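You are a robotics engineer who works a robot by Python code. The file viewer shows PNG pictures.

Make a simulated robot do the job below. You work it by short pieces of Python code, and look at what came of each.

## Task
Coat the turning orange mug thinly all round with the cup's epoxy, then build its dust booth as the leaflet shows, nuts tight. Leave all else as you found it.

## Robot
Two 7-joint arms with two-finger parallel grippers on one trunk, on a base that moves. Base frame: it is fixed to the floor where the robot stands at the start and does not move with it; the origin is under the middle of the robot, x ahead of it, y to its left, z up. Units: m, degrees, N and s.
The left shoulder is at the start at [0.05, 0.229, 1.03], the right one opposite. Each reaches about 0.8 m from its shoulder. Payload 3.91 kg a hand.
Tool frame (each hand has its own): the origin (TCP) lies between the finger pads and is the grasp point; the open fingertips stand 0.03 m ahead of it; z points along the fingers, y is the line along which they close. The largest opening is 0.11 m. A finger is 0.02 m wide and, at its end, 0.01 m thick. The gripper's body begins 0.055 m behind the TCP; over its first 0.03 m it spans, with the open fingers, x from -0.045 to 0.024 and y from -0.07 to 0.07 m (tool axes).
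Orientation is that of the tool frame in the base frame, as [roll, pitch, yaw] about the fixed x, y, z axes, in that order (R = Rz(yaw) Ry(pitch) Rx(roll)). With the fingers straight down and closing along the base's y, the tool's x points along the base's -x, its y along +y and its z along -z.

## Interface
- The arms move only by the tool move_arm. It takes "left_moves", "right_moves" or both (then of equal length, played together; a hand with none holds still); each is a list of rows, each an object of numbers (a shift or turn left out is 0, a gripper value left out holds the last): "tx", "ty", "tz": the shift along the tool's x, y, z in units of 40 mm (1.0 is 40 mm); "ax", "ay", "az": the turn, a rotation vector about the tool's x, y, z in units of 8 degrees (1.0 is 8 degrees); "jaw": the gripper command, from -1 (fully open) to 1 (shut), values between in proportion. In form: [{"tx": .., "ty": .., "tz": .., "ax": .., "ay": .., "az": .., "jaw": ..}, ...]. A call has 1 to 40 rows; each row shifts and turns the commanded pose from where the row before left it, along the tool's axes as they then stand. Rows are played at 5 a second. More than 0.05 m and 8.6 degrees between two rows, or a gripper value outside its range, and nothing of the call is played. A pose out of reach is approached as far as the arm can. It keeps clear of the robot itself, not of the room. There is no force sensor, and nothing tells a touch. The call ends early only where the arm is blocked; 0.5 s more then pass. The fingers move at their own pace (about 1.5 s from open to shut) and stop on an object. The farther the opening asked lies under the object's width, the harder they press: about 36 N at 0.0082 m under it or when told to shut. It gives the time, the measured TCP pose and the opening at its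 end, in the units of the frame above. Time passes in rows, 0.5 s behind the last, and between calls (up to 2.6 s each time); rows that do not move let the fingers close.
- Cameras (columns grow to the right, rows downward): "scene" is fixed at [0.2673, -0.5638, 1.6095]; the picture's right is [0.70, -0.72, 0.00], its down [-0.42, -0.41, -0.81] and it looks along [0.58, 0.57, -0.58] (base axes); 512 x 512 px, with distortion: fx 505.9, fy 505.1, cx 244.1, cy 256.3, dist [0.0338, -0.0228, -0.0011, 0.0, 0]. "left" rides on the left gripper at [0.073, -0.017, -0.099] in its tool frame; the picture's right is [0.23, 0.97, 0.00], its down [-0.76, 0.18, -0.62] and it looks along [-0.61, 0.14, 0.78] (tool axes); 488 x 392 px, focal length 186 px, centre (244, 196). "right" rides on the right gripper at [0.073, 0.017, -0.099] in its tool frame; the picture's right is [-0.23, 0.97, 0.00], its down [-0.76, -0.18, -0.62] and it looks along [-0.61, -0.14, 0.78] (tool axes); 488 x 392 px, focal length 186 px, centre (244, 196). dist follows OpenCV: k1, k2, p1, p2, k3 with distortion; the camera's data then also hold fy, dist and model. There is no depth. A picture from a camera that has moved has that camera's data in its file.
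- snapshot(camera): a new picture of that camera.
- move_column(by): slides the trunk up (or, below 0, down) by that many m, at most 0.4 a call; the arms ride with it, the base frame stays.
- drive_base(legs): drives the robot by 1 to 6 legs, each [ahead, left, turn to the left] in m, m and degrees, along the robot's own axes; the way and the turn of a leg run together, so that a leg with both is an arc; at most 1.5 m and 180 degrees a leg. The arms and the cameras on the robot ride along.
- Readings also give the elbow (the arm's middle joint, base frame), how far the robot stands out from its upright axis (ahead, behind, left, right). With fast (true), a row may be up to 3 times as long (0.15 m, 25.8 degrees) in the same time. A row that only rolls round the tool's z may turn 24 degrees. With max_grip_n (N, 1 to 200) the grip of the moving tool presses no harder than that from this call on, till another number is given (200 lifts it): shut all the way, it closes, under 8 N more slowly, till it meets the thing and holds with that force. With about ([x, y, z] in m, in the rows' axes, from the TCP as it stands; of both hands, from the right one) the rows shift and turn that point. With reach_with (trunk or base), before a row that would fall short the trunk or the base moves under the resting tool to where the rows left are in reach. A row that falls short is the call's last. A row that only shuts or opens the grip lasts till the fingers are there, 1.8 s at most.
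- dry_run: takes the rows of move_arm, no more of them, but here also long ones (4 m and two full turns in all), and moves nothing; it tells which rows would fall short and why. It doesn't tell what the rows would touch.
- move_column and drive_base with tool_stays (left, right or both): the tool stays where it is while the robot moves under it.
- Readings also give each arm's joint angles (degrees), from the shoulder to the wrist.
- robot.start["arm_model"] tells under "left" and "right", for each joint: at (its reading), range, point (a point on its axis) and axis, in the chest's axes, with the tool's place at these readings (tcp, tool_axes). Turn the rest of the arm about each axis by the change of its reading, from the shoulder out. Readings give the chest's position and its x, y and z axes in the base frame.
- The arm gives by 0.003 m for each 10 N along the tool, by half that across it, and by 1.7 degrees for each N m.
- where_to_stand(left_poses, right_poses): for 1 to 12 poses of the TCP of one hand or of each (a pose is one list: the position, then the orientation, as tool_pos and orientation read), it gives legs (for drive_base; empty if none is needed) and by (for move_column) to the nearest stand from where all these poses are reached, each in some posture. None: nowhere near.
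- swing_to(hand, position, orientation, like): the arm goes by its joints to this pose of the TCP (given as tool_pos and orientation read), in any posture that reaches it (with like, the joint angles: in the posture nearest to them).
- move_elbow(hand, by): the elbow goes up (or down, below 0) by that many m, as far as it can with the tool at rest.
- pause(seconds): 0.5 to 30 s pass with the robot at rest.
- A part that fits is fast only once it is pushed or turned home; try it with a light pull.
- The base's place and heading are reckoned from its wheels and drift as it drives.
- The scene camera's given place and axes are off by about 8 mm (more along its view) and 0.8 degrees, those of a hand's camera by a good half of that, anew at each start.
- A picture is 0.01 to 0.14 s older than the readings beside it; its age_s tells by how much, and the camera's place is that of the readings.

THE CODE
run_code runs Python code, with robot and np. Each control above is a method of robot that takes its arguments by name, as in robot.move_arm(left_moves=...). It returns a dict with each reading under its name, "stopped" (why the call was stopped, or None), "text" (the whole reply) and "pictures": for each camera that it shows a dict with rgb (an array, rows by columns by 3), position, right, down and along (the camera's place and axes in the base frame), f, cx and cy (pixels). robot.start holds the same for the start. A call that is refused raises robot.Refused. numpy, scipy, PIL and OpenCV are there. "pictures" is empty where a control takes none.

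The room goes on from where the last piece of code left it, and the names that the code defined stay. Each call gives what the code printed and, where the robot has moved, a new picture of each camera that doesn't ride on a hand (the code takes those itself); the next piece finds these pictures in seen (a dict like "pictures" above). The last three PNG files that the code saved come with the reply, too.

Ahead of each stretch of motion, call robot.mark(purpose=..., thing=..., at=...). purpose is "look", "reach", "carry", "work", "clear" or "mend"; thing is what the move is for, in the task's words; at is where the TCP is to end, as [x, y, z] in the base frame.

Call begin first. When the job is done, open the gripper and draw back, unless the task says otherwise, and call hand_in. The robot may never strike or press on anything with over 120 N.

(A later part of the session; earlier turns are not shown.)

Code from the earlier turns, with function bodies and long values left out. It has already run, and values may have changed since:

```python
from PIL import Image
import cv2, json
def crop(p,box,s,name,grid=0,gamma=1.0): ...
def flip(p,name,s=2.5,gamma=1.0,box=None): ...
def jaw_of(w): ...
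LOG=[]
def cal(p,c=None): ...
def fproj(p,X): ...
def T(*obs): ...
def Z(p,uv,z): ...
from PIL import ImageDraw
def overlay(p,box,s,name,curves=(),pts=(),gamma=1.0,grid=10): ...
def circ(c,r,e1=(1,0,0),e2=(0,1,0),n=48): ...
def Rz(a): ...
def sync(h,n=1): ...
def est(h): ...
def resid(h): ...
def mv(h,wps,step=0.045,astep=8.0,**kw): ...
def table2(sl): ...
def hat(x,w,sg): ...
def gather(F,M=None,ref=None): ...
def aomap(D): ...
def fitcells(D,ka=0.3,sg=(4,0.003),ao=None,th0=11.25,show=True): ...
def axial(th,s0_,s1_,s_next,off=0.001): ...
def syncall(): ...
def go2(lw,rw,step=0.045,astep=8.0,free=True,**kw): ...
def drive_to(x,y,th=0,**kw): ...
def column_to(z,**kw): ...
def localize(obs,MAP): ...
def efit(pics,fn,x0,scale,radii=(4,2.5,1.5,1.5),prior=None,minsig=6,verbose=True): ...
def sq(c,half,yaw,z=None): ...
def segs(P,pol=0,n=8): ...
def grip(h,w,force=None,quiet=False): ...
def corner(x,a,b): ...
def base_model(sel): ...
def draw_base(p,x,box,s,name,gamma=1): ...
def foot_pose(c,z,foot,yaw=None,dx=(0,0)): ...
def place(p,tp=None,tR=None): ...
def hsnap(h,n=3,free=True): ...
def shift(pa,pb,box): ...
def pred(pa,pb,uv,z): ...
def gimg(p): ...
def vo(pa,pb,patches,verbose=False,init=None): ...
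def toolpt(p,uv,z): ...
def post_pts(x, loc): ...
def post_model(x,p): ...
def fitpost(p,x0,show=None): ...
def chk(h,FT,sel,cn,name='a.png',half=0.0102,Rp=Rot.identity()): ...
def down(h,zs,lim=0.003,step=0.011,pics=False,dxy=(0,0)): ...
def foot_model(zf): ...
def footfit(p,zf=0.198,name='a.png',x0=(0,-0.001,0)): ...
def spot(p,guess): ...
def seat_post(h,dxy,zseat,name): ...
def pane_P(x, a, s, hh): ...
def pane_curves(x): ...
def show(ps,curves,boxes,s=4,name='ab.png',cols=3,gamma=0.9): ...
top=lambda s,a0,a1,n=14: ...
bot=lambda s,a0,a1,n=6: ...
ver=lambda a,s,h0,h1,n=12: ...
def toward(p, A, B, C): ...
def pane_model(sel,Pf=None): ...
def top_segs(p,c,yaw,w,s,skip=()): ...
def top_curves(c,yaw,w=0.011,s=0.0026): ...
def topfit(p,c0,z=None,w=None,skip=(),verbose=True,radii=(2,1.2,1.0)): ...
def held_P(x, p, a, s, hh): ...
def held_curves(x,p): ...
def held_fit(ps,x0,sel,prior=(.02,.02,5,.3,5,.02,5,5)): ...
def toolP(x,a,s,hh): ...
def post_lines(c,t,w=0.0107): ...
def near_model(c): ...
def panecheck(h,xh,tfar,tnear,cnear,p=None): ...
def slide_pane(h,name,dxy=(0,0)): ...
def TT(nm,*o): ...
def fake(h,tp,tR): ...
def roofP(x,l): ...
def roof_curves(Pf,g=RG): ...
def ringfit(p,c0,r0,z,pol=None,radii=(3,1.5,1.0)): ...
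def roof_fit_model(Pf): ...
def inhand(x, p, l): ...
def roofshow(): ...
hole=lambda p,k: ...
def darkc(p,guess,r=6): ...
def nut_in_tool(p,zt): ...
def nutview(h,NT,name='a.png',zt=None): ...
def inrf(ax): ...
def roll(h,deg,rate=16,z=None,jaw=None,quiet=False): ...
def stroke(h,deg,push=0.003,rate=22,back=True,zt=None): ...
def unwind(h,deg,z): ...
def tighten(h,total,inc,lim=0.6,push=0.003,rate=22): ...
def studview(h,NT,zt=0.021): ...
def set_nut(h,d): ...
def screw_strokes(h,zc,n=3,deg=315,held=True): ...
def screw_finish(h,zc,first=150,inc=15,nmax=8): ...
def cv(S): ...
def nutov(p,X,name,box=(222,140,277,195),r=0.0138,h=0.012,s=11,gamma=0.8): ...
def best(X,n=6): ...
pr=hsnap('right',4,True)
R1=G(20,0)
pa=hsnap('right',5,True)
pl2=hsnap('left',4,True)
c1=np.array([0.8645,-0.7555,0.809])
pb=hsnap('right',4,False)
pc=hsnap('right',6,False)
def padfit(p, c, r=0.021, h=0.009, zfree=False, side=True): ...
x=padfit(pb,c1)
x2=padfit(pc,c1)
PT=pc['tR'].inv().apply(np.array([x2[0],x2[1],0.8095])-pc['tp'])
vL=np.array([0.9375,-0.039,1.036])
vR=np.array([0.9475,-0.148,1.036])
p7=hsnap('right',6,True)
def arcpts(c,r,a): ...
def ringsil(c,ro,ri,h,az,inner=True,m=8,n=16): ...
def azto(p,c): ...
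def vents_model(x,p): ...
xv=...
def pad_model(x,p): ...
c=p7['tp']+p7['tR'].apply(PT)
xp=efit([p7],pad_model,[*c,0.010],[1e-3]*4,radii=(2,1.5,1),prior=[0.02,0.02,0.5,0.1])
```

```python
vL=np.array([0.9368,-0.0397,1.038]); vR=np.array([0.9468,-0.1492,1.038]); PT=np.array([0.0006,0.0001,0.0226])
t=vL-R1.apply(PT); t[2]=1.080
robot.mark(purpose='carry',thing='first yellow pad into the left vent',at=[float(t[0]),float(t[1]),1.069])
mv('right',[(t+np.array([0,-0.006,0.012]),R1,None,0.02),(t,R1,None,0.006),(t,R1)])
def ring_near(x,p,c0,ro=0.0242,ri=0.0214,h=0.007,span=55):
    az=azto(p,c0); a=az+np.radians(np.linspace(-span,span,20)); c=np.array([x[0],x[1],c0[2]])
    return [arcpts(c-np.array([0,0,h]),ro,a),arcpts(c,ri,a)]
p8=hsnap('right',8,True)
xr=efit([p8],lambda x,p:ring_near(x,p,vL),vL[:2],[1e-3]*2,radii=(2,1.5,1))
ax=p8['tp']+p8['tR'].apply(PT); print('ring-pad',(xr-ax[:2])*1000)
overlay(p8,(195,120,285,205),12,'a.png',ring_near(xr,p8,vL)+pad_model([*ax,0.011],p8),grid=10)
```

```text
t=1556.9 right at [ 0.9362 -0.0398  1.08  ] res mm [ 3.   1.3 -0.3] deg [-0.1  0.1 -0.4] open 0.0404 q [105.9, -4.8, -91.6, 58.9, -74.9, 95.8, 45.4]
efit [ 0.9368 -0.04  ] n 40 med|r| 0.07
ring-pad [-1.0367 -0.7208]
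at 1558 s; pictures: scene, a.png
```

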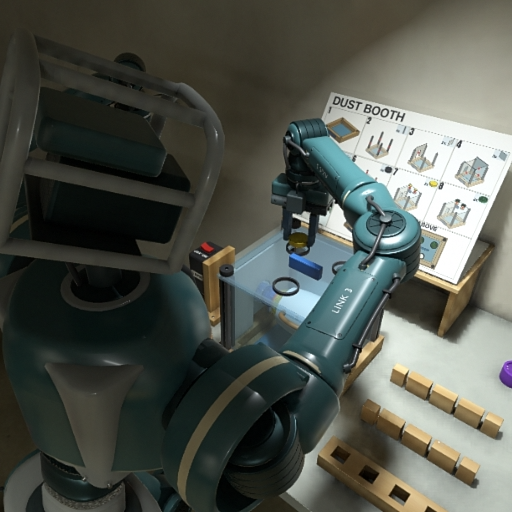

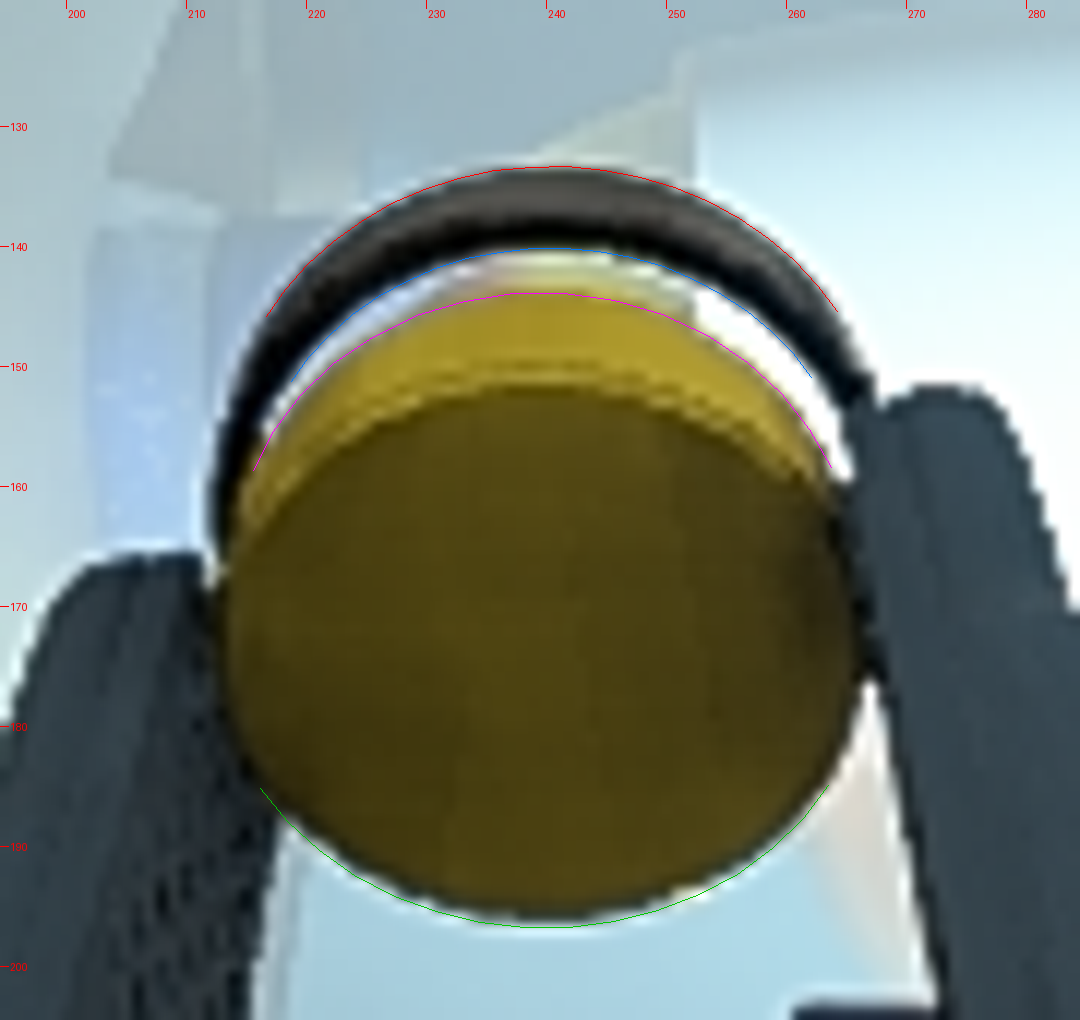

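```python
p0,R0=est('right'); q=p0+np.array([-0.0009,-0.0006,0])
robot.mark(purpose='carry',thing='first yellow pad into the left vent',at=[float(q[0]),float(q[1]),1.068])
mv('right',[(np.r_[q[:2],1.0735],None,None,0.004),(np.r_[q[:2],1.0735],None)],free=False)
p9=hsnap('right',6,True)
xr=efit([p9],lambda x,p:ring_near(x,p,vL)[:1],vL[:2],[1e-3]*2,radii=(2,1.5,1))
ax=p9['tp']+p9['tR'].apply(PT); d=(xr-ax[:2]); print('ring-pad',d*1000)
overlay(p9,(195,120,285,205),12,'a.png',ring_near(xr,p9,vL)+pad_model([*ax,0.011],p9),grid=10)
```

```text
t=1559.4 right at [ 0.9363 -0.0399  1.0735] res mm [1.1 1.  0. ] deg [-0.1  0.  -0.3] open 0.0404 q [105.3, -4.3, -91.9, 60.1, -75.2, 95.0, 45.9]
efit [ 0.9366 -0.0399] n 21 med|r| 0.03
ring-pad [-0.2825 -0.0129]
at 1561 s; pictures: scene, a.png
```

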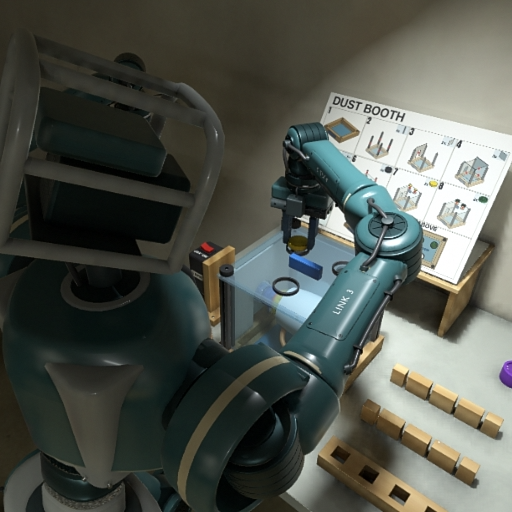

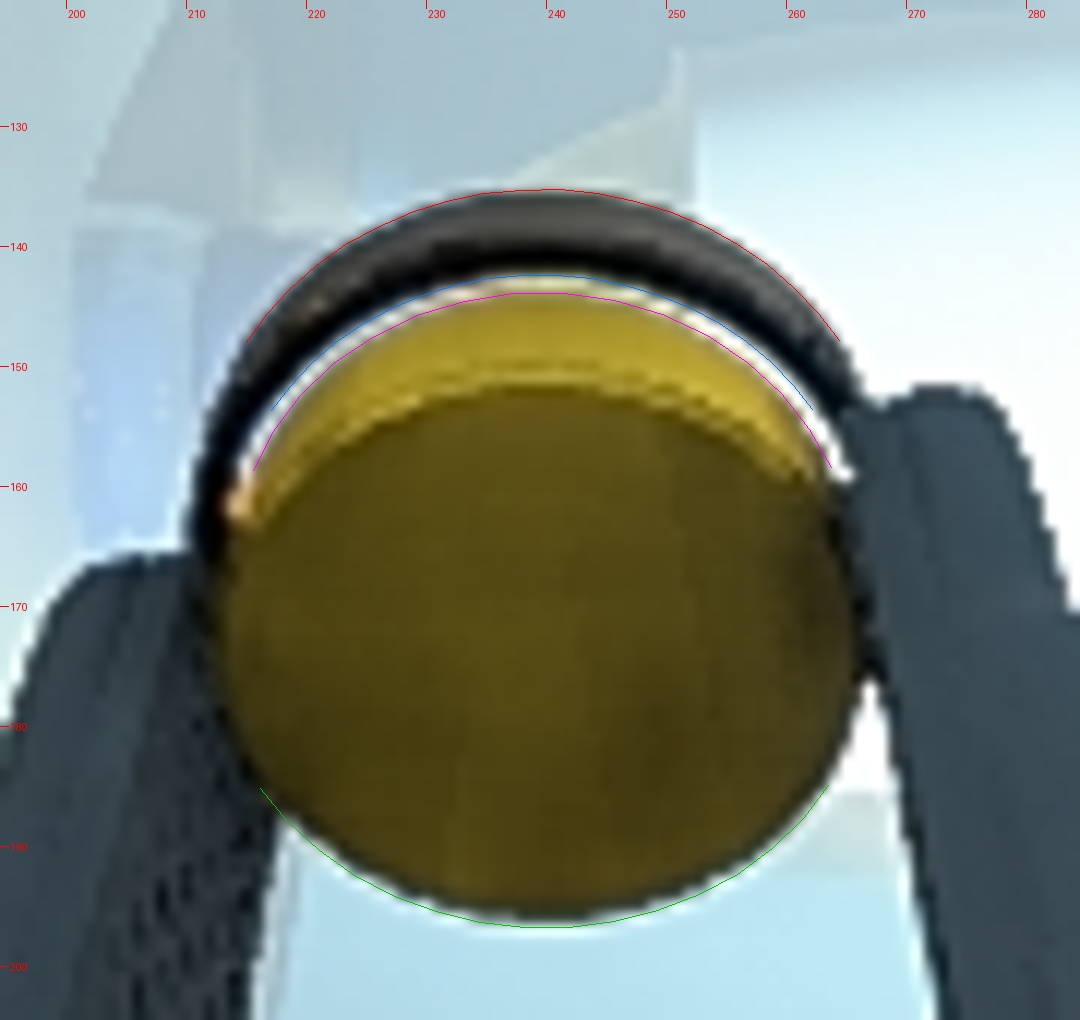

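```python
robot.mark(purpose='carry',thing='first yellow pad into the left vent',at=[0.9363,-0.0399,1.067])
ok,s=down('right',[1.0665],lim=0.01,step=0.0025)
p10=hsnap('right',6,False)
overlay(p10,(195,120,285,205),12,'a.png',ring_near(vL,p10,vL),grid=10); print(p10['tp'])
```

```text
t=1561.5 right at [ 0.9363 -0.04    1.0665] res mm [1.1 0.8 2.4] deg [ 0.  -0.  -0.3] open 0.0404 q [104.9, -4.1, -92.1, 60.7, -75.5, 94.5, 46.2]
[ 0.9374 -0.0392  1.0689]
at 1563 s; pictures: scene, a.png
```

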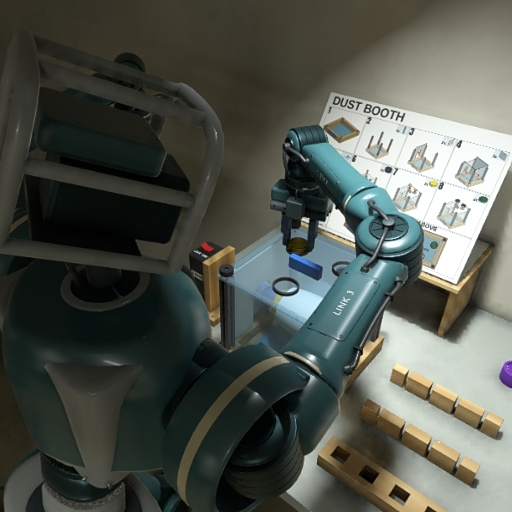

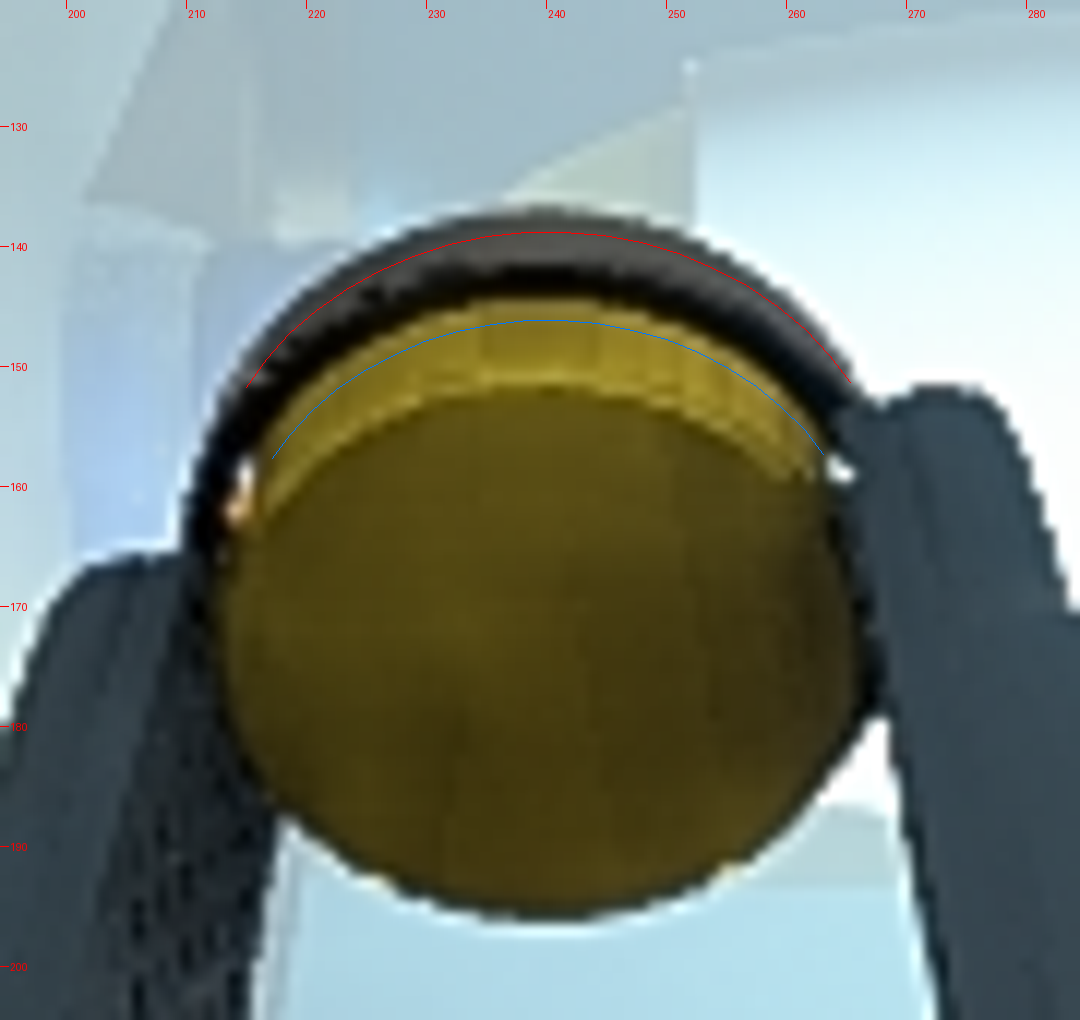

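```python
robot.mark(purpose='clear',thing='first yellow pad',at=[0.9363,-0.04,1.070])
p0,R0=est('right')
mv('right',[(np.r_[p0[:2],1.0695],None),(np.r_[p0[:2],1.0695],None,jaw_of(0.048)),(np.r_[p0[:2],1.0695],None),(np.r_[p0[:2],1.0695],None)],free=False)
p11=hsnap('right',6,True)
xr=efit([p11],lambda x,p:ring_near(x,p,vL)[:1],vL[:2],[1e-3]*2,radii=(2,1.5,1))
overlay(p11,(195,120,285,205),12,'a.png',ring_near(xr,p11,vL)+[circ([xr[0],xr[1],1.041],0.02075),circ([xr[0],xr[1],1.046],0.02075)],grid=10)
```

```text
t=1563.9 right at [ 0.9363 -0.04    1.0695] res mm [ 1.1  0.7 -0.6] deg [ 0.  -0.  -0.3] open 0.0483 q [104.9, -4.1, -92.1, 60.8, -75.5, 94.5, 46.3]
efit [ 0.9371 -0.04  ] n 21 med|r| 0.02
at 1565 s; pictures: scene, a.png
```

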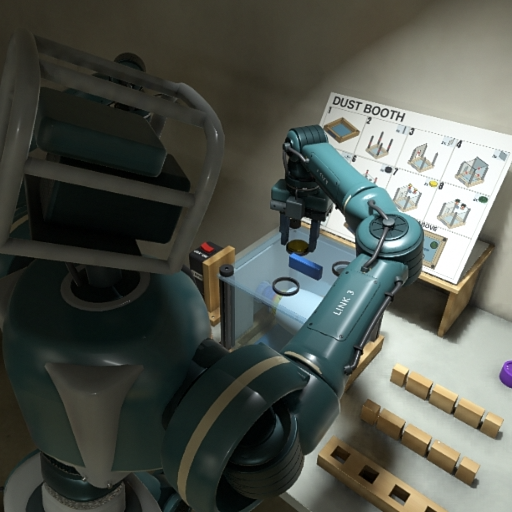

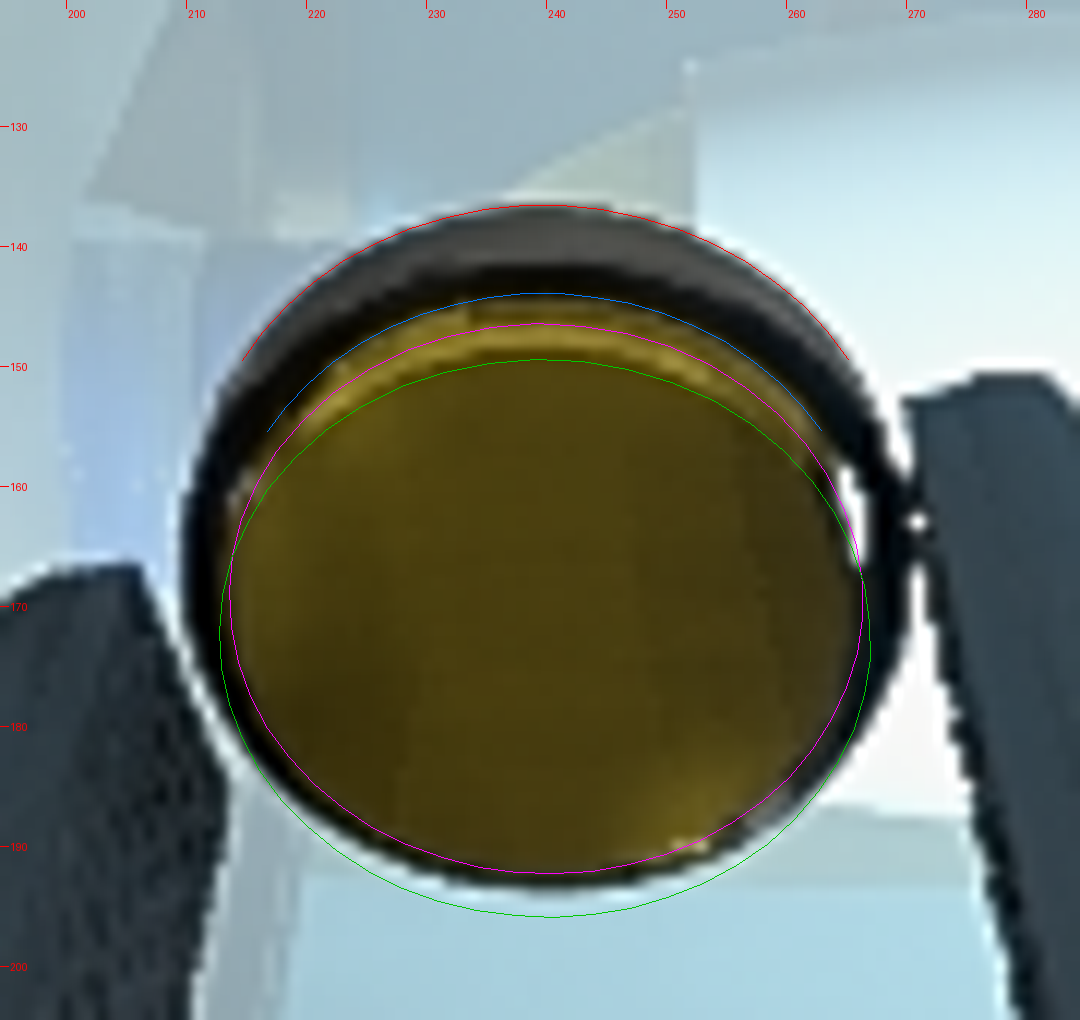

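```python
robot.mark(purpose='work',thing='press the first pad home',at=[0.9365,-0.04,1.068])
p0,R0=est('right')
mv('right',[(np.r_[p0[:2],1.079],None,None,0.005),(np.r_[p0[:2],1.079],None,jaw_of(0.012))],free=False,max_grip_n=200)
ok,s=down('right',[1.0675],lim=0.01,step=0.003)
robot.mark(purpose='clear',thing='first yellow pad',at=[0.93,-0.10,1.13])
mv('right',[(np.r_[p0[:2],1.09],None,None,0.012),((0.93,-0.11,1.13),R1,jaw_of(0.06))])
p12=hsnap('right',4,True); crop(p12,(130,70,350,230),5,'c.png',0,0.8)
crop(pl2,(280,110,488,270),6,'a.png',10,0.6); crop(pr,(0,100,300,320),4,'b.png',10,0.6)
```

```text
t=1566.6 right at [ 0.9363 -0.0399  1.079 ] res mm [ 0.7  1.8 -0.8] deg [ 0.  -0.  -0.3] open 0.0121 q [105.7, -4.3, -91.6, 60.0, -75.0, 95.4, 45.9]
t=1567.7 right at [ 0.9363 -0.04    1.0675] res mm [0.8 1.6 5.2] deg [ 0.  -0.2 -0.3] open 0.0121 q [105.2, -4.2, -91.9, 60.5, -75.4, 94.7, 46.2]
t=1569.1 right at [ 0.93 -0.11  1.13] res mm [ 1.1  2.1 -1.3] deg [0.1 0.  0.1] open 0.0599 q [110.8, 7.9, -89.8, 70.9, -71.3, 99.5, 45.2]
at 1570 s; pictures: scene, c.png, a.png, b.png
```

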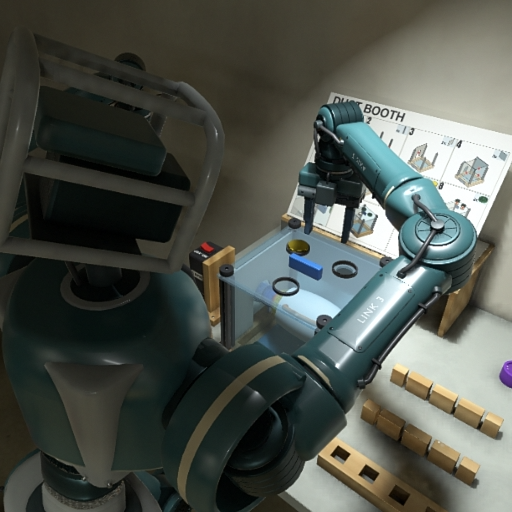

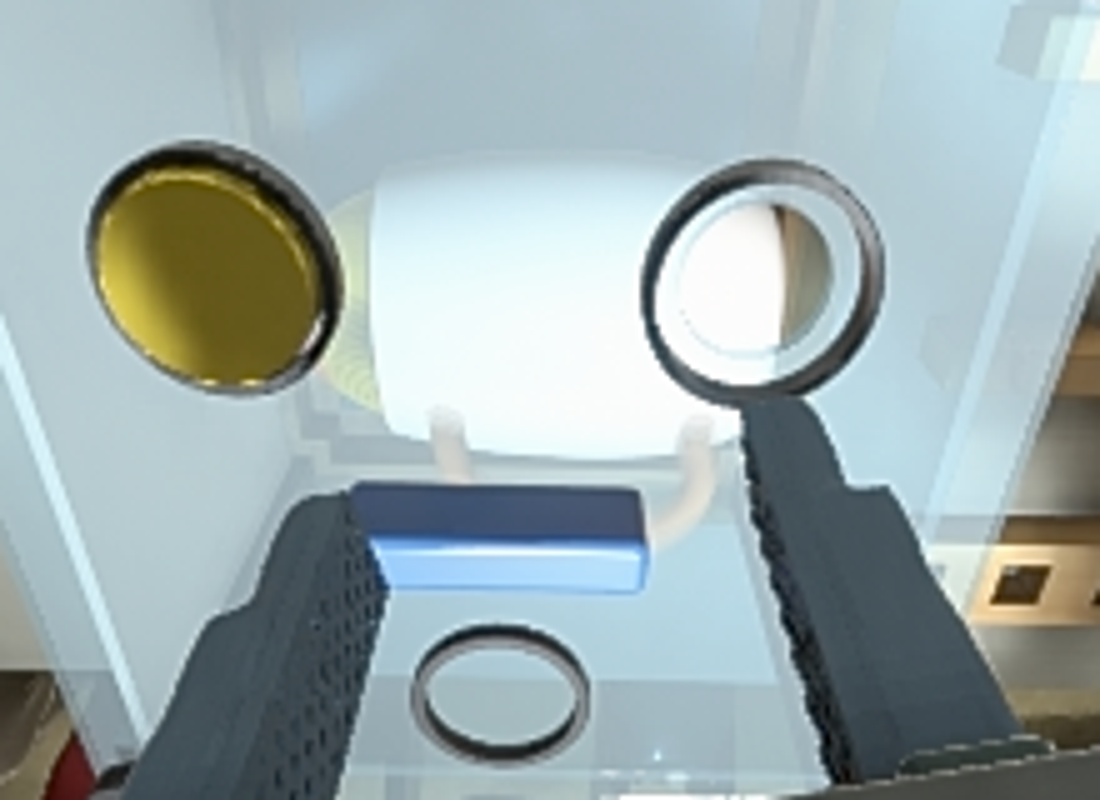

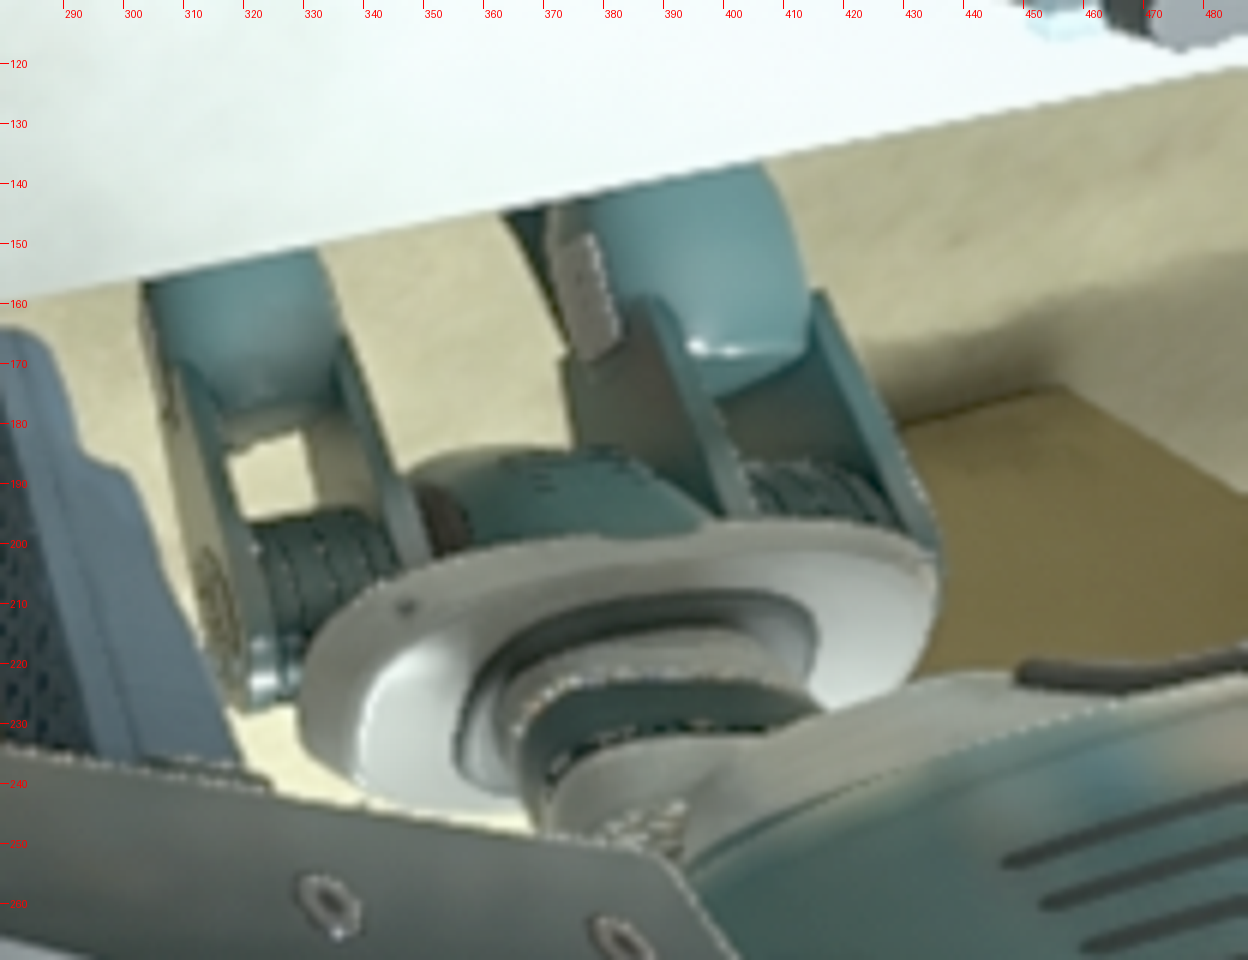

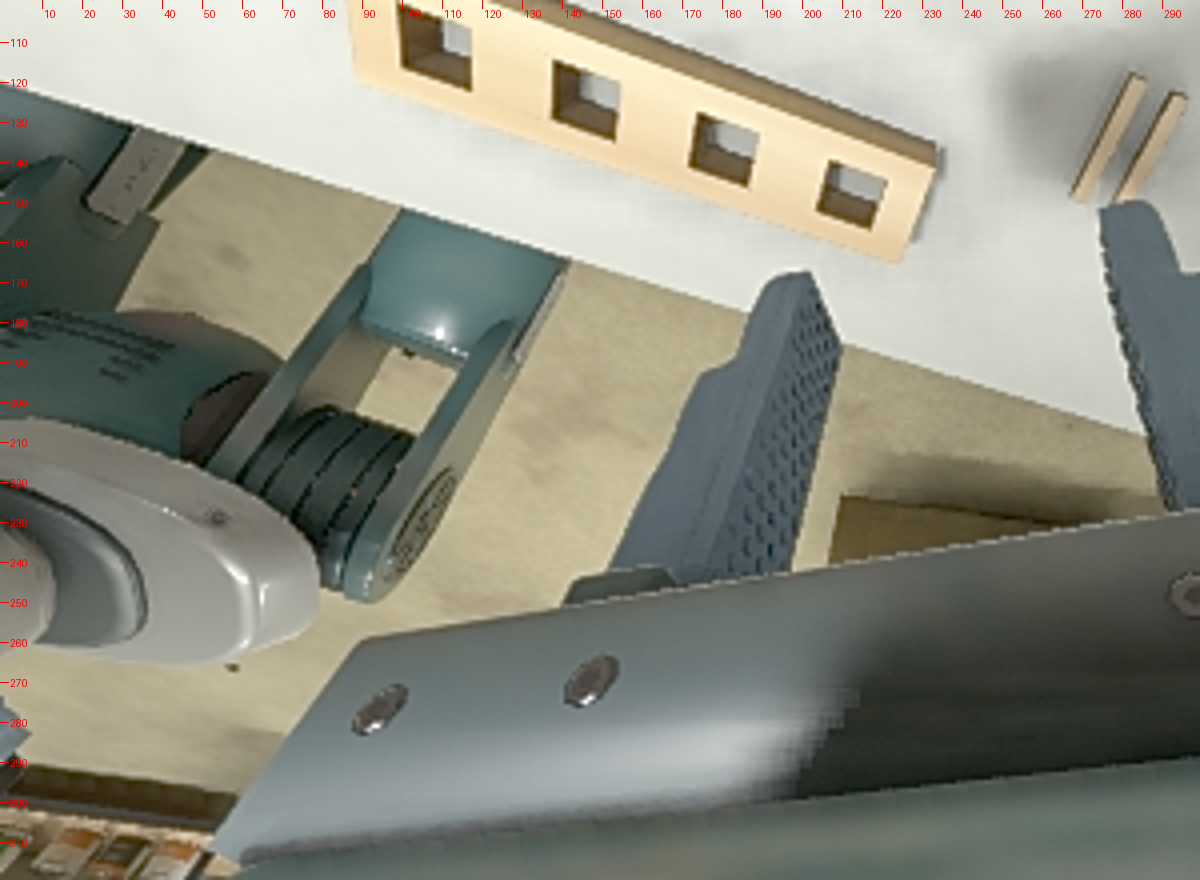

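```python
B=np.array([0.4468,-0.1238,0])
for nm,a,b in [('outer plate tip',(416,157.5),(126,180)),('inner plate tip',(387,159),(90,166)),('pelvis screw',(433,204),(53.5,229)),('floor thing',(456,173),(209,223))]:
    X,e=T((pl2,a),(pr,b)); print(nm,X,X-B,np.round(np.abs(e).max(),1))
print('floor',Z(pr,(209,223),0),Z(pr,(262,230),0),Z(pl2,(456,173),0),Z(pl2,(430,180),0),Z(pl2,(487,192),0))
print('edge',Z(pr,(100,151.5),0.8),Z(pr,(280,207),0.8),Z(pl2,(300,156.5),0.8),Z(pl2,(480,121.5),0.8))
for z in (0.55,0.6,0.65): print(z,Z(pr,(141,164),z)-B,Z(pr,(93,250),z)-B,Z(pr,(79,245),z+0.1)-B)
flip(pa,'a.png')
print(robot.start['stands out'] if 'stands out' in robot.start else robot.start.keys())
```

```text
outer plate tip [ 0.4869 -0.2988  0.6795] [ 0.0401 -0.175   0.6795] 0.2
inner plate tip [ 0.4904 -0.2041  0.6767] [ 0.0436 -0.0803  0.6767] 0.6
pelvis screw [ 0.4441 -0.2378  0.8617] [-0.0027 -0.114   0.8617] 1.0
floor thing [ 0.321  -0.6005  0.5795] [-0.1258 -0.4767  0.5795] 0.8
floor [-0.3024 -0.7388  0.    ] [-0.1738 -1.2021  0.    ] [-0.1268 -1.3192  0.    ] [-0.1725 -1.1475  0.    ] [-0.3653 -1.695   0.    ]
edge [ 0.6457 -0.2928  0.8   ] [ 0.6808 -0.6837  0.8   ] [0.6065 0.1316 0.8   ] [ 0.6469 -0.2944  0.8   ]
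0.55 [ 0.0145 -0.1669  0.55  ] [-0.6228 -0.0158  0.55  ] [-0.4247 -0.0199  0.65  ]
0.6 [ 0.0528 -0.1822  0.6   ] [-0.5301 -0.044   0.6   ] [-0.3333 -0.0535  0.7   ]
0.65 [ 0.0911 -0.1975  0.65  ] [-0.4374 -0.0723  0.65  ] [-0.2419 -0.0871  0.75  ]
[0.57, 0.295, 0.403, 0.506]
at 1570 s; pictures: a.png
```

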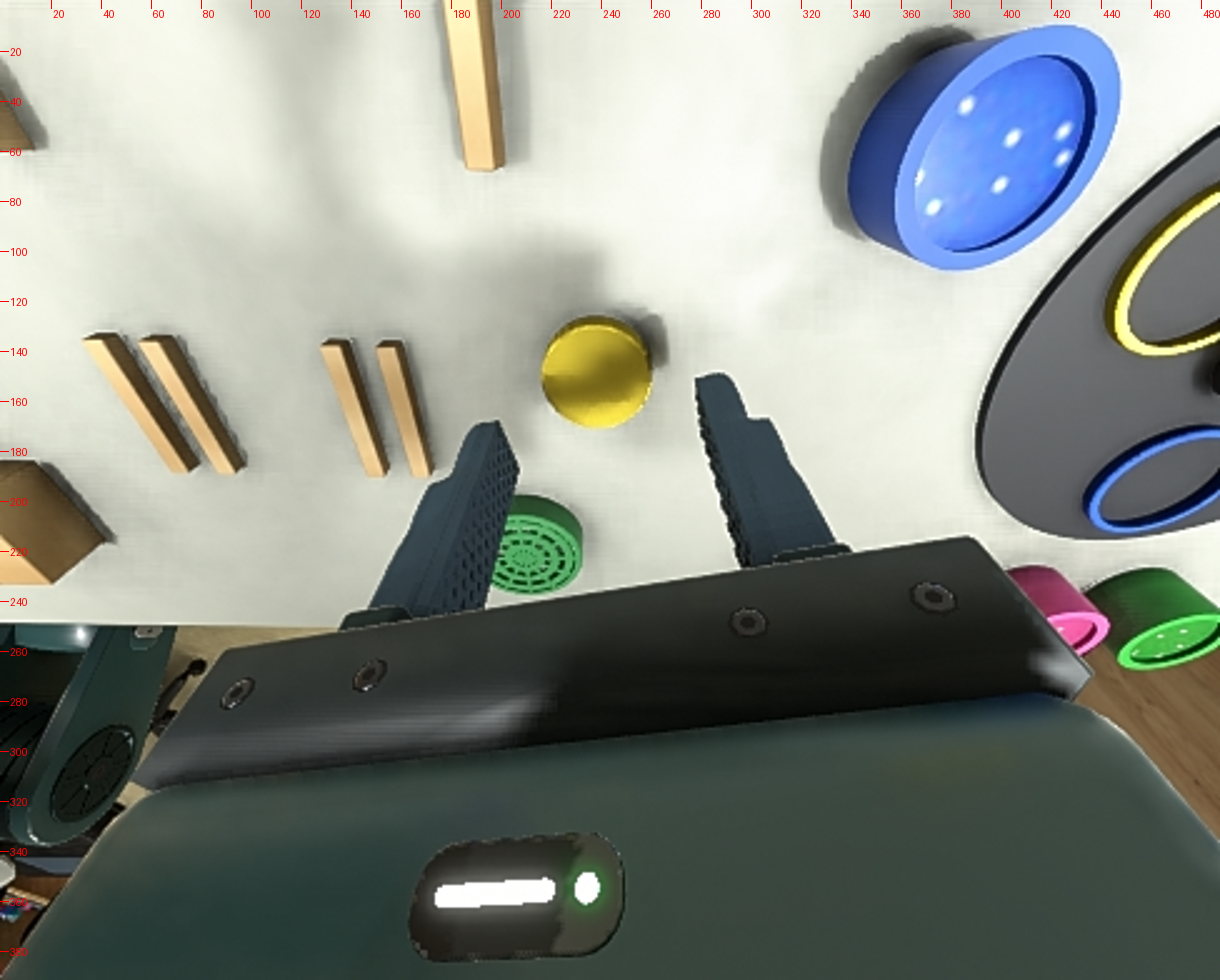

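```python
print(sorted(set(tuple(np.round(q['base'],3)) for q in LOG)))
X=np.array([0.1,-0.8,0.3]); L=[]
for i,q in enumerate(LOG):
    d=X-q['position']
    if d@q['along']<0.05: continue
    u,v=fproj(cal(q),X)[0]
    if 5<u<483 and 5<v<230: L.append((i,q['hand'],int(u),int(v),np.round(q['base'],2).tolist(),np.round(q['position'],2).tolist()))
for l in L: print(l)
```

```text
[(np.float64(0.391), np.float64(-0.129), np.float64(0.8)), (np.float64(0.408), np.float64(-1.302), np.float64(0.5)), (np.float64(0.416), np.float64(-1.289), np.float64(-0.7)), (np.float64(0.447), np.float64(-0.124), np.float64(0.5)), (np.float64(0.464), np.float64(-0.26), np.float64(0.6)), (np.float64(0.464), np.float64(-0.26), np.float64(0.7))]
(0, 'left', 181, 226, [0.42, -1.29, -0.7], [1.0, -1.08, 1.2])
(1, 'right', 49, 153, [0.42, -1.29, -0.7], [0.98, -1.52, 1.25])
(18, 'left', 304, 204, [0.39, -0.13, 0.8], [0.79, -0.12, 1.15])
(20, 'left', 346, 188, [0.39, -0.13, 0.8], [0.79, -0.05, 1.15])
(23, 'right', 87, 211, [0.41, -1.3, 0.5], [0.9, -1.65, 1.27])
(31, 'right', 294, 218, [0.46, -0.26, 0.7], [0.86, -0.61, 1.26])
(32, 'left', 285, 211, [0.46, -0.26, 0.7], [0.82, -0.29, 1.18])
(33, 'left', 287, 220, [0.46, -0.26, 0.7], [0.82, -0.29, 1.1])
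(34, 'left', 286, 211, [0.46, -0.26, 0.7], [0.82, -0.28, 1.19])
(35, 'right', 294, 218, [0.46, -0.26, 0.7], [0.86, -0.61, 1.26])
(62, 'left', 276, 209, [0.46, -0.26, 0.7], [0.82, -0.34, 1.18])
(63, 'left', 287, 215, [0.46, -0.26, 0.7], [0.85, -0.25, 1.19])
(68, 'left', 268, 208, [0.46, -0.26, 0.7], [0.83, -0.4, 1.18])
(69, 'left', 325, 227, [0.46, -0.26, 0.7], [0.85, 0.03, 1.15])
(70, 'right', 310, 194, [0.46, -0.26, 0.7], [0.84, -0.49, 1.18])
(71, 'left', 325, 227, [0.46, -0.26, 0.7], [0.85, 0.03, 1.15])
(72, 'left', 325, 228, [0.46, -0.26, 0.7], [0.85, 0.03, 1.14])
(75, 'right', 357, 196, [0.46, -0.26, 0.7], [0.87, -0.22, 1.15])
(76, 'left', 322, 222, [0.46, -0.26, 0.7], [0.87, 0.06, 1.23])
(77, 'right', 357, 196, [0.46, -0.26, 0.7], [0.87, -0.22, 1.15])
(78, 'right', 357, 198, [0.46, -0.26, 0.7], [0.87, -0.23, 1.14])
(79, 'right', 360, 201, [0.46, -0.26, 0.7], [0.87, -0.22, 1.11])
(80, 'right', 336, 194, [0.46, -0.26, 0.7], [0.9, -0.31, 1.23])
(81, 'left', 273, 229, [0.46, -0.26, 0.7], [1.0, -0.29, 1.17])
(82, 'right', 288, 211, [0.46, -0.26, 0.7], [1.0, -0.61, 1.23])
(84, 'left', 273, 224, [0.46, -0.26, 0.7], [1.0, -0.29, 1.22])
(85, 'right', 288, 211, [0.46, -0.26, 0.7], [1.0, -0.61, 1.23])
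(86, 'left', 311, 221, [0.46, -0.26, 0.7], [0.96, 0.04, 1.31])
(87, 'left', 312, 223, [0.46, -0.26, 0.7], [0.96, 0.04, 1.29])
(88, 'left', 313, 226, [0.46, -0.26, 0.7], [0.96, 0.04, 1.26])
(93, 'left', 268, 229, [0.46, -0.26, 0.7], [1.0, -0.34, 1.17])
(94, 'left', 267, 220, [0.46, -0.26, 0.7], [1.0, -0.33, 1.25])
(96, 'right', 313, 216, [0.46, -0.26, 0.7], [1.01, -0.47, 1.17])
(102, 'right', 309, 208, [0.46, -0.26, 0.7], [1.02, -0.47, 1.25])
(103, 'right', 343, 194, [0.46, -0.26, 0.7], [0.98, -0.22, 1.31])
(104, 'right', 345, 197, [0.46, -0.26, 0.7], [0.98, -0.22, 1.28])
(105, 'right', 359, 215, [0.46, -0.26, 0.7], [0.98, -0.22, 1.11])
(106, 'right', 341, 206, [0.46, -0.26, 0.7], [0.99, -0.27, 1.21])
(107, 'right', 316, 206, [0.46, -0.26, 0.7], [1.01, -0.42, 1.25])
(108, 'right', 159, 202, [0.46, -0.26, 0.7], [0.8, -0.03, 1.31])
(109, 'right', 159, 204, [0.46, -0.26, 0.7], [0.8, -0.03, 1.28])
(110, 'right', 149, 224, [0.46, -0.26, 0.7], [0.79, -0.03, 1.1])
(111, 'right', 146, 203, [0.46, -0.26, 0.7], [0.84, -0.09, 1.24])
(112, 'right', 35, 156, [0.46, -0.26, 0.7], [1.02, -0.56, 1.03])
(113, 'left', 60, 118, [0.46, -0.26, 0.7], [0.92, 0.26, 1.21])
(114, 'right', 19, 166, [0.46, -0.26, 0.7], [1.02, -0.56, 0.95])
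(115, 'right', 19, 166, [0.46, -0.26, 0.7], [1.02, -0.56, 0.95])
(116, 'right', 50, 151, [0.46, -0.26, 0.7], [1.01, -0.56, 1.09])
(117, 'right', 139, 217, [0.46, -0.26, 0.7], [0.9, -0.02, 1.18])
(118, 'left', 60, 118, [0.46, -0.26, 0.7], [0.92, 0.26, 1.21])
(119, 'right', 139, 217, [0.46, -0.26, 0.7], [0.9, -0.02, 1.18])
(120, 'right', 138, 218, [0.46, -0.26, 0.7], [0.9, -0.02, 1.17])
(121, 'right', 138, 219, [0.46, -0.26, 0.7], [0.9, -0.02, 1.16])
(122, 'right', 138, 220, [0.46, -0.26, 0.7], [0.9, -0.02, 1.16])
(123, 'left', 60, 118, [0.46, -0.26, 0.7], [0.92, 0.26, 1.21])
(124, 'right', 103, 179, [0.46, -0.26, 0.7], [0.85, -0.1, 1.23])
(134, 'right', 437, 123, [0.46, -0.26, 0.7], [0.86, -0.26, 1.17])
(148, 'right', 9, 92, [0.46, -0.26, 0.7], [0.85, -0.8, 0.97])
(151, 'left', 72, 136, [0.45, -0.12, 0.5], [0.9, 0.39, 1.21])
(168, 'right', 232, 221, [0.45, -0.12, 0.5], [0.91, -0.47, 1.14])
(170, 'left', 429, 176, [0.45, -0.12, 0.5], [0.86, 0.25, 1.26])
(173, 'right', 326, 225, [0.45, -0.12, 0.5], [1.01, -0.09, 1.21])
(174, 'right', 336, 228, [0.45, -0.12, 0.5], [1.01, -0.03, 1.18])
(175, 'right', 336, 229, [0.45, -0.12, 0.5], [1.01, -0.03, 1.17])
(176, 'right', 337, 229, [0.45, -0.12, 0.5], [1.01, -0.03, 1.17])
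(177, 'right', 336, 229, [0.45, -0.12, 0.5], [1.01, -0.03, 1.17])
(178, 'right', 324, 222, [0.45, -0.12, 0.5], [1.0, -0.1, 1.23])
at 1570 s; pictures: none, as the robot has not moved
```

```python
def ortho(p,z,xr=(-0.7,0.9),yr=(-2.0,0.4),res=0.004,gamma=0.6):
    xs=np.arange(xr[1],xr[0],-res); ys=np.arange(yr[1],yr[0],-res); Yg,Xg=np.meshgrid(ys,xs); P=np.c_[Xg.ravel(),Yg.ravel(),np.full(Xg.size,z)]
    uv=fproj(cal(p),P); ok=((P-p['position'])@p['along'])>0.02; uv[~ok]=-10
    im=cv2.remap(p['rgb'],uv[:,0].reshape(Xg.shape).astype(np.float32),uv[:,1].reshape(Xg.shape).astype(np.float32),cv2.INTER_LINEAR)
    im=Image.fromarray((255*(im/255.)**gamma).astype(np.uint8)); d=ImageDraw.Draw(im)
    for x in np.arange(-0.6,0.9,0.2): r=(xr[1]-x)/res; d.line([(0,r),(im.width,r)],fill=(255,0,0)); d.text((2,r),'%.1f'%x,fill=(255,255,0))
    for y in np.arange(-2,0.5,0.2): c=(yr[1]-y)/res; d.line([(c,0),(c,8)],fill=(255,0,0)); d.text((c,8),'%.1f'%y,fill=(255,0,0))
    return im
flip(LOG[1],'a.png'); flip(LOG[116],'b.png'); flip(LOG[148],'c.png')
```

```text
at 1570 s; pictures: a.png, b.png, c.png
```

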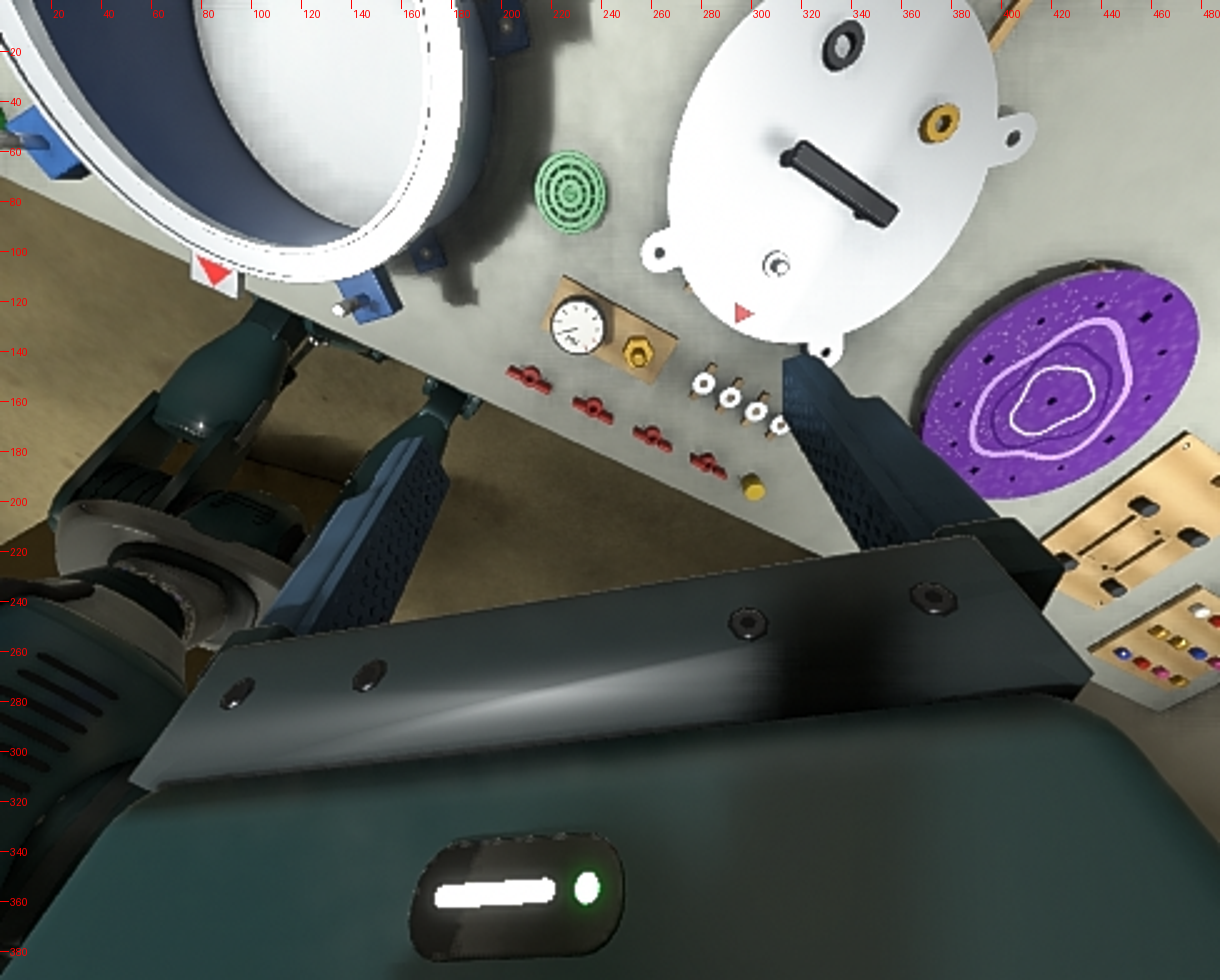

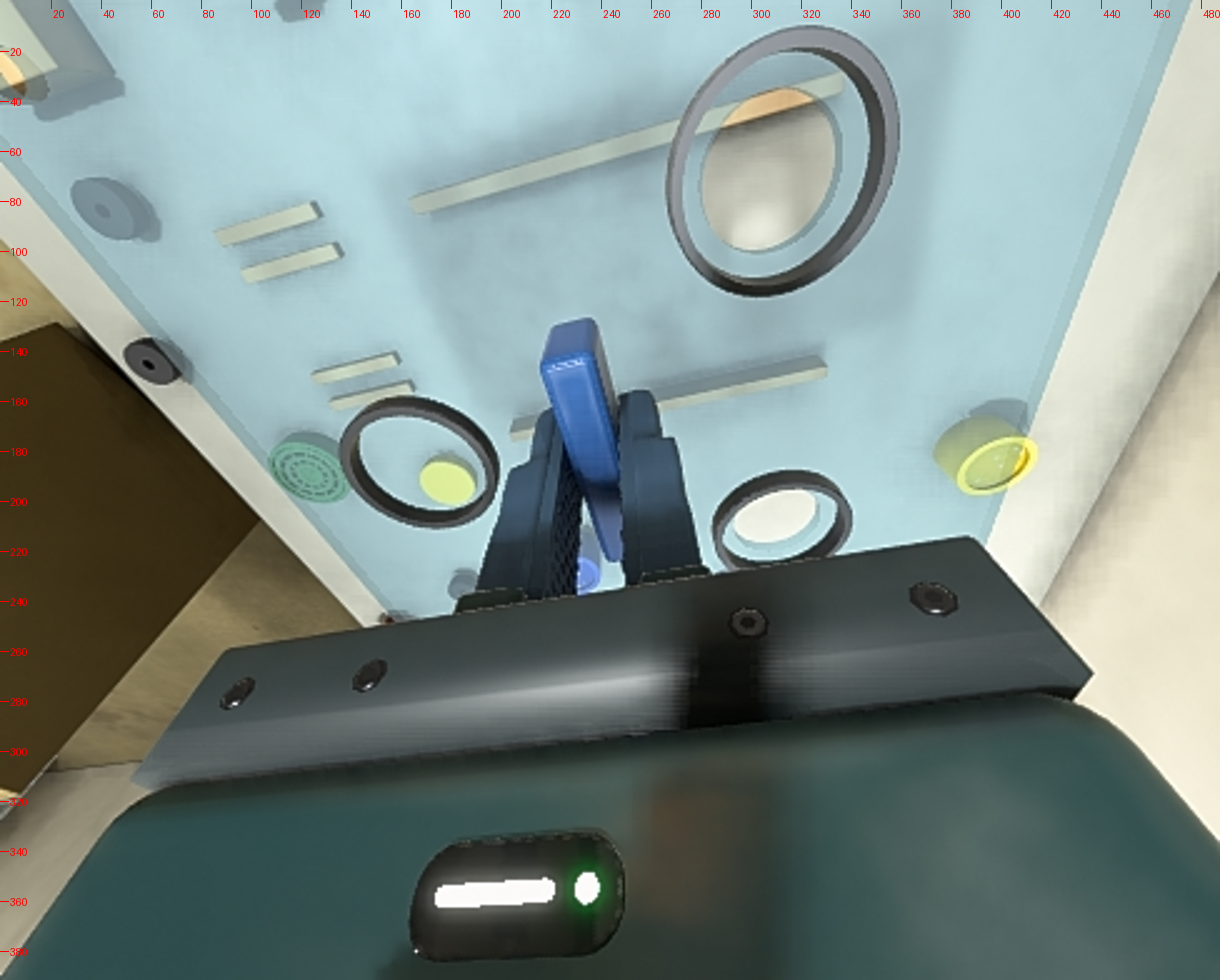

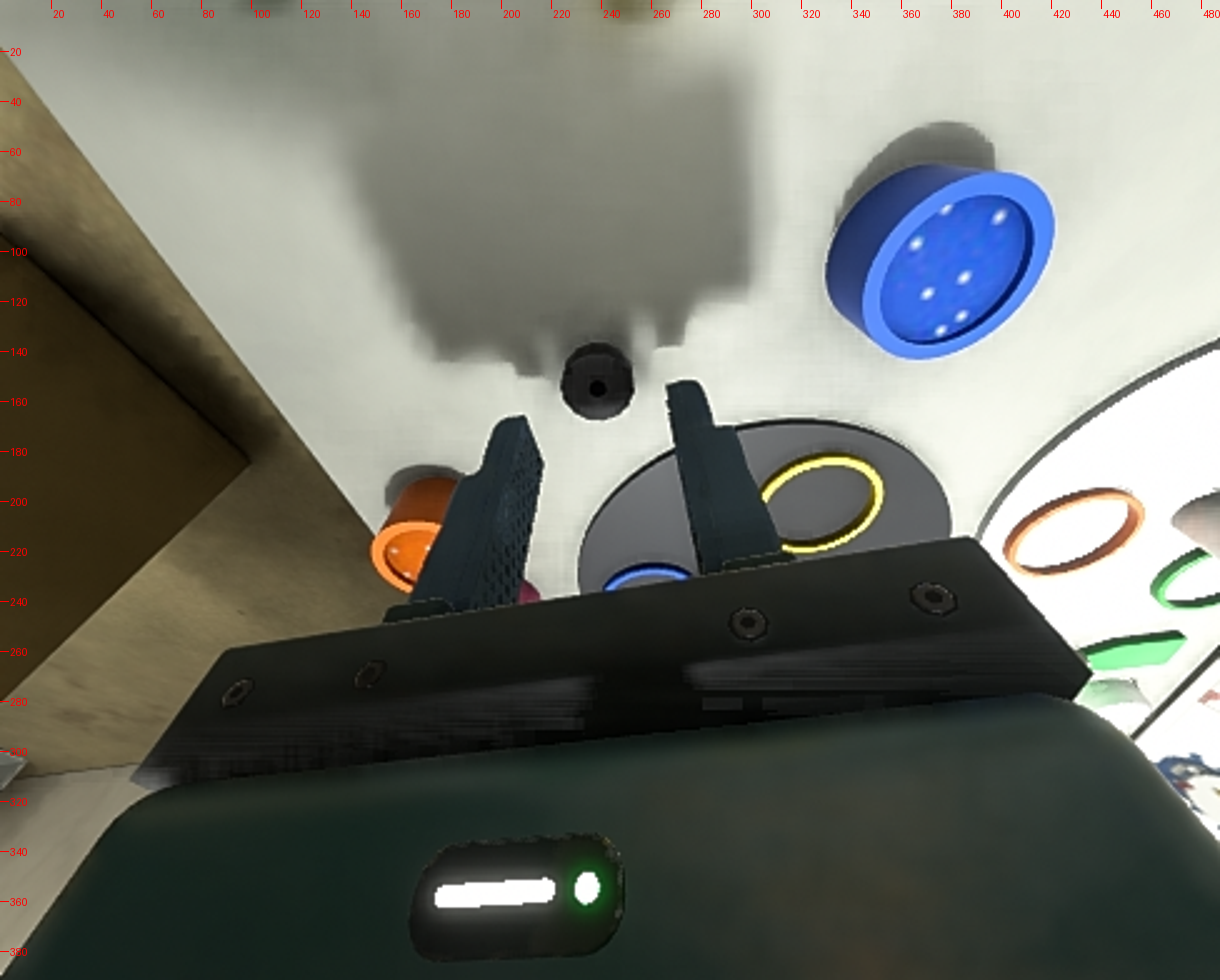

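```python
TT('B',(LOG[116],(104,208)),(LOG[148],(99.5,184)),(pl2,(456,173)))
TT('B2',(LOG[116],(104,208)),(pl2,(456,173)))
TT('A',(LOG[116],(22.4,129)),(pr,(209,223)))
for nm,p_,uv in [('116A',LOG[116],(22.4,129)),('116B',LOG[116],(104,208)),('116C',LOG[116],(7,316)),('148B',LOG[148],(99.5,184)),('148a',LOG[148],(0,93)),('1',LOG[1],(98,183)),('1b',LOG[1],(130,193)),('1c',LOG[1],(2,216))]:
    print(nm,Z(p_,uv,0),p_['position'])
crop(pa,(380,200,488,392),6,'a.png',10,0.7); flip(LOG[23],'b.png'); flip(LOG[0],'c.png')
```

```text
B [-0.1386 -1.3314  0.0182] 4.0
B2 [-0.15   -1.3432  0.0122] 3.2
A [-0.3365 -0.7471 -0.031 ] 0.2
116A [-0.3004 -0.7427  0.    ] [ 1.0139 -0.5563  1.0939]
116B [-0.2044 -1.3801  0.    ] [ 1.0139 -0.5563  1.0939]
116C [-2.9662 -3.2032  0.    ] [ 1.0139 -0.5563  1.0939]
148B [-0.1454 -1.3331 -0.    ] [ 0.8479 -0.7971  0.9736]
148a [-0.2815 -0.7971  0.    ] [ 0.8479 -0.7971  0.9736]
1 [-0.2498 -0.9106  0.    ] [ 0.9787 -1.5174  1.254 ]
1b [-0.2088 -1.1473  0.    ] [ 0.9787 -1.5174  1.254 ]
1c [-1.0888 -0.227   0.    ] [ 0.9787 -1.5174  1.254 ]
at 1570 s; pictures: a.png, b.png, c.png
```

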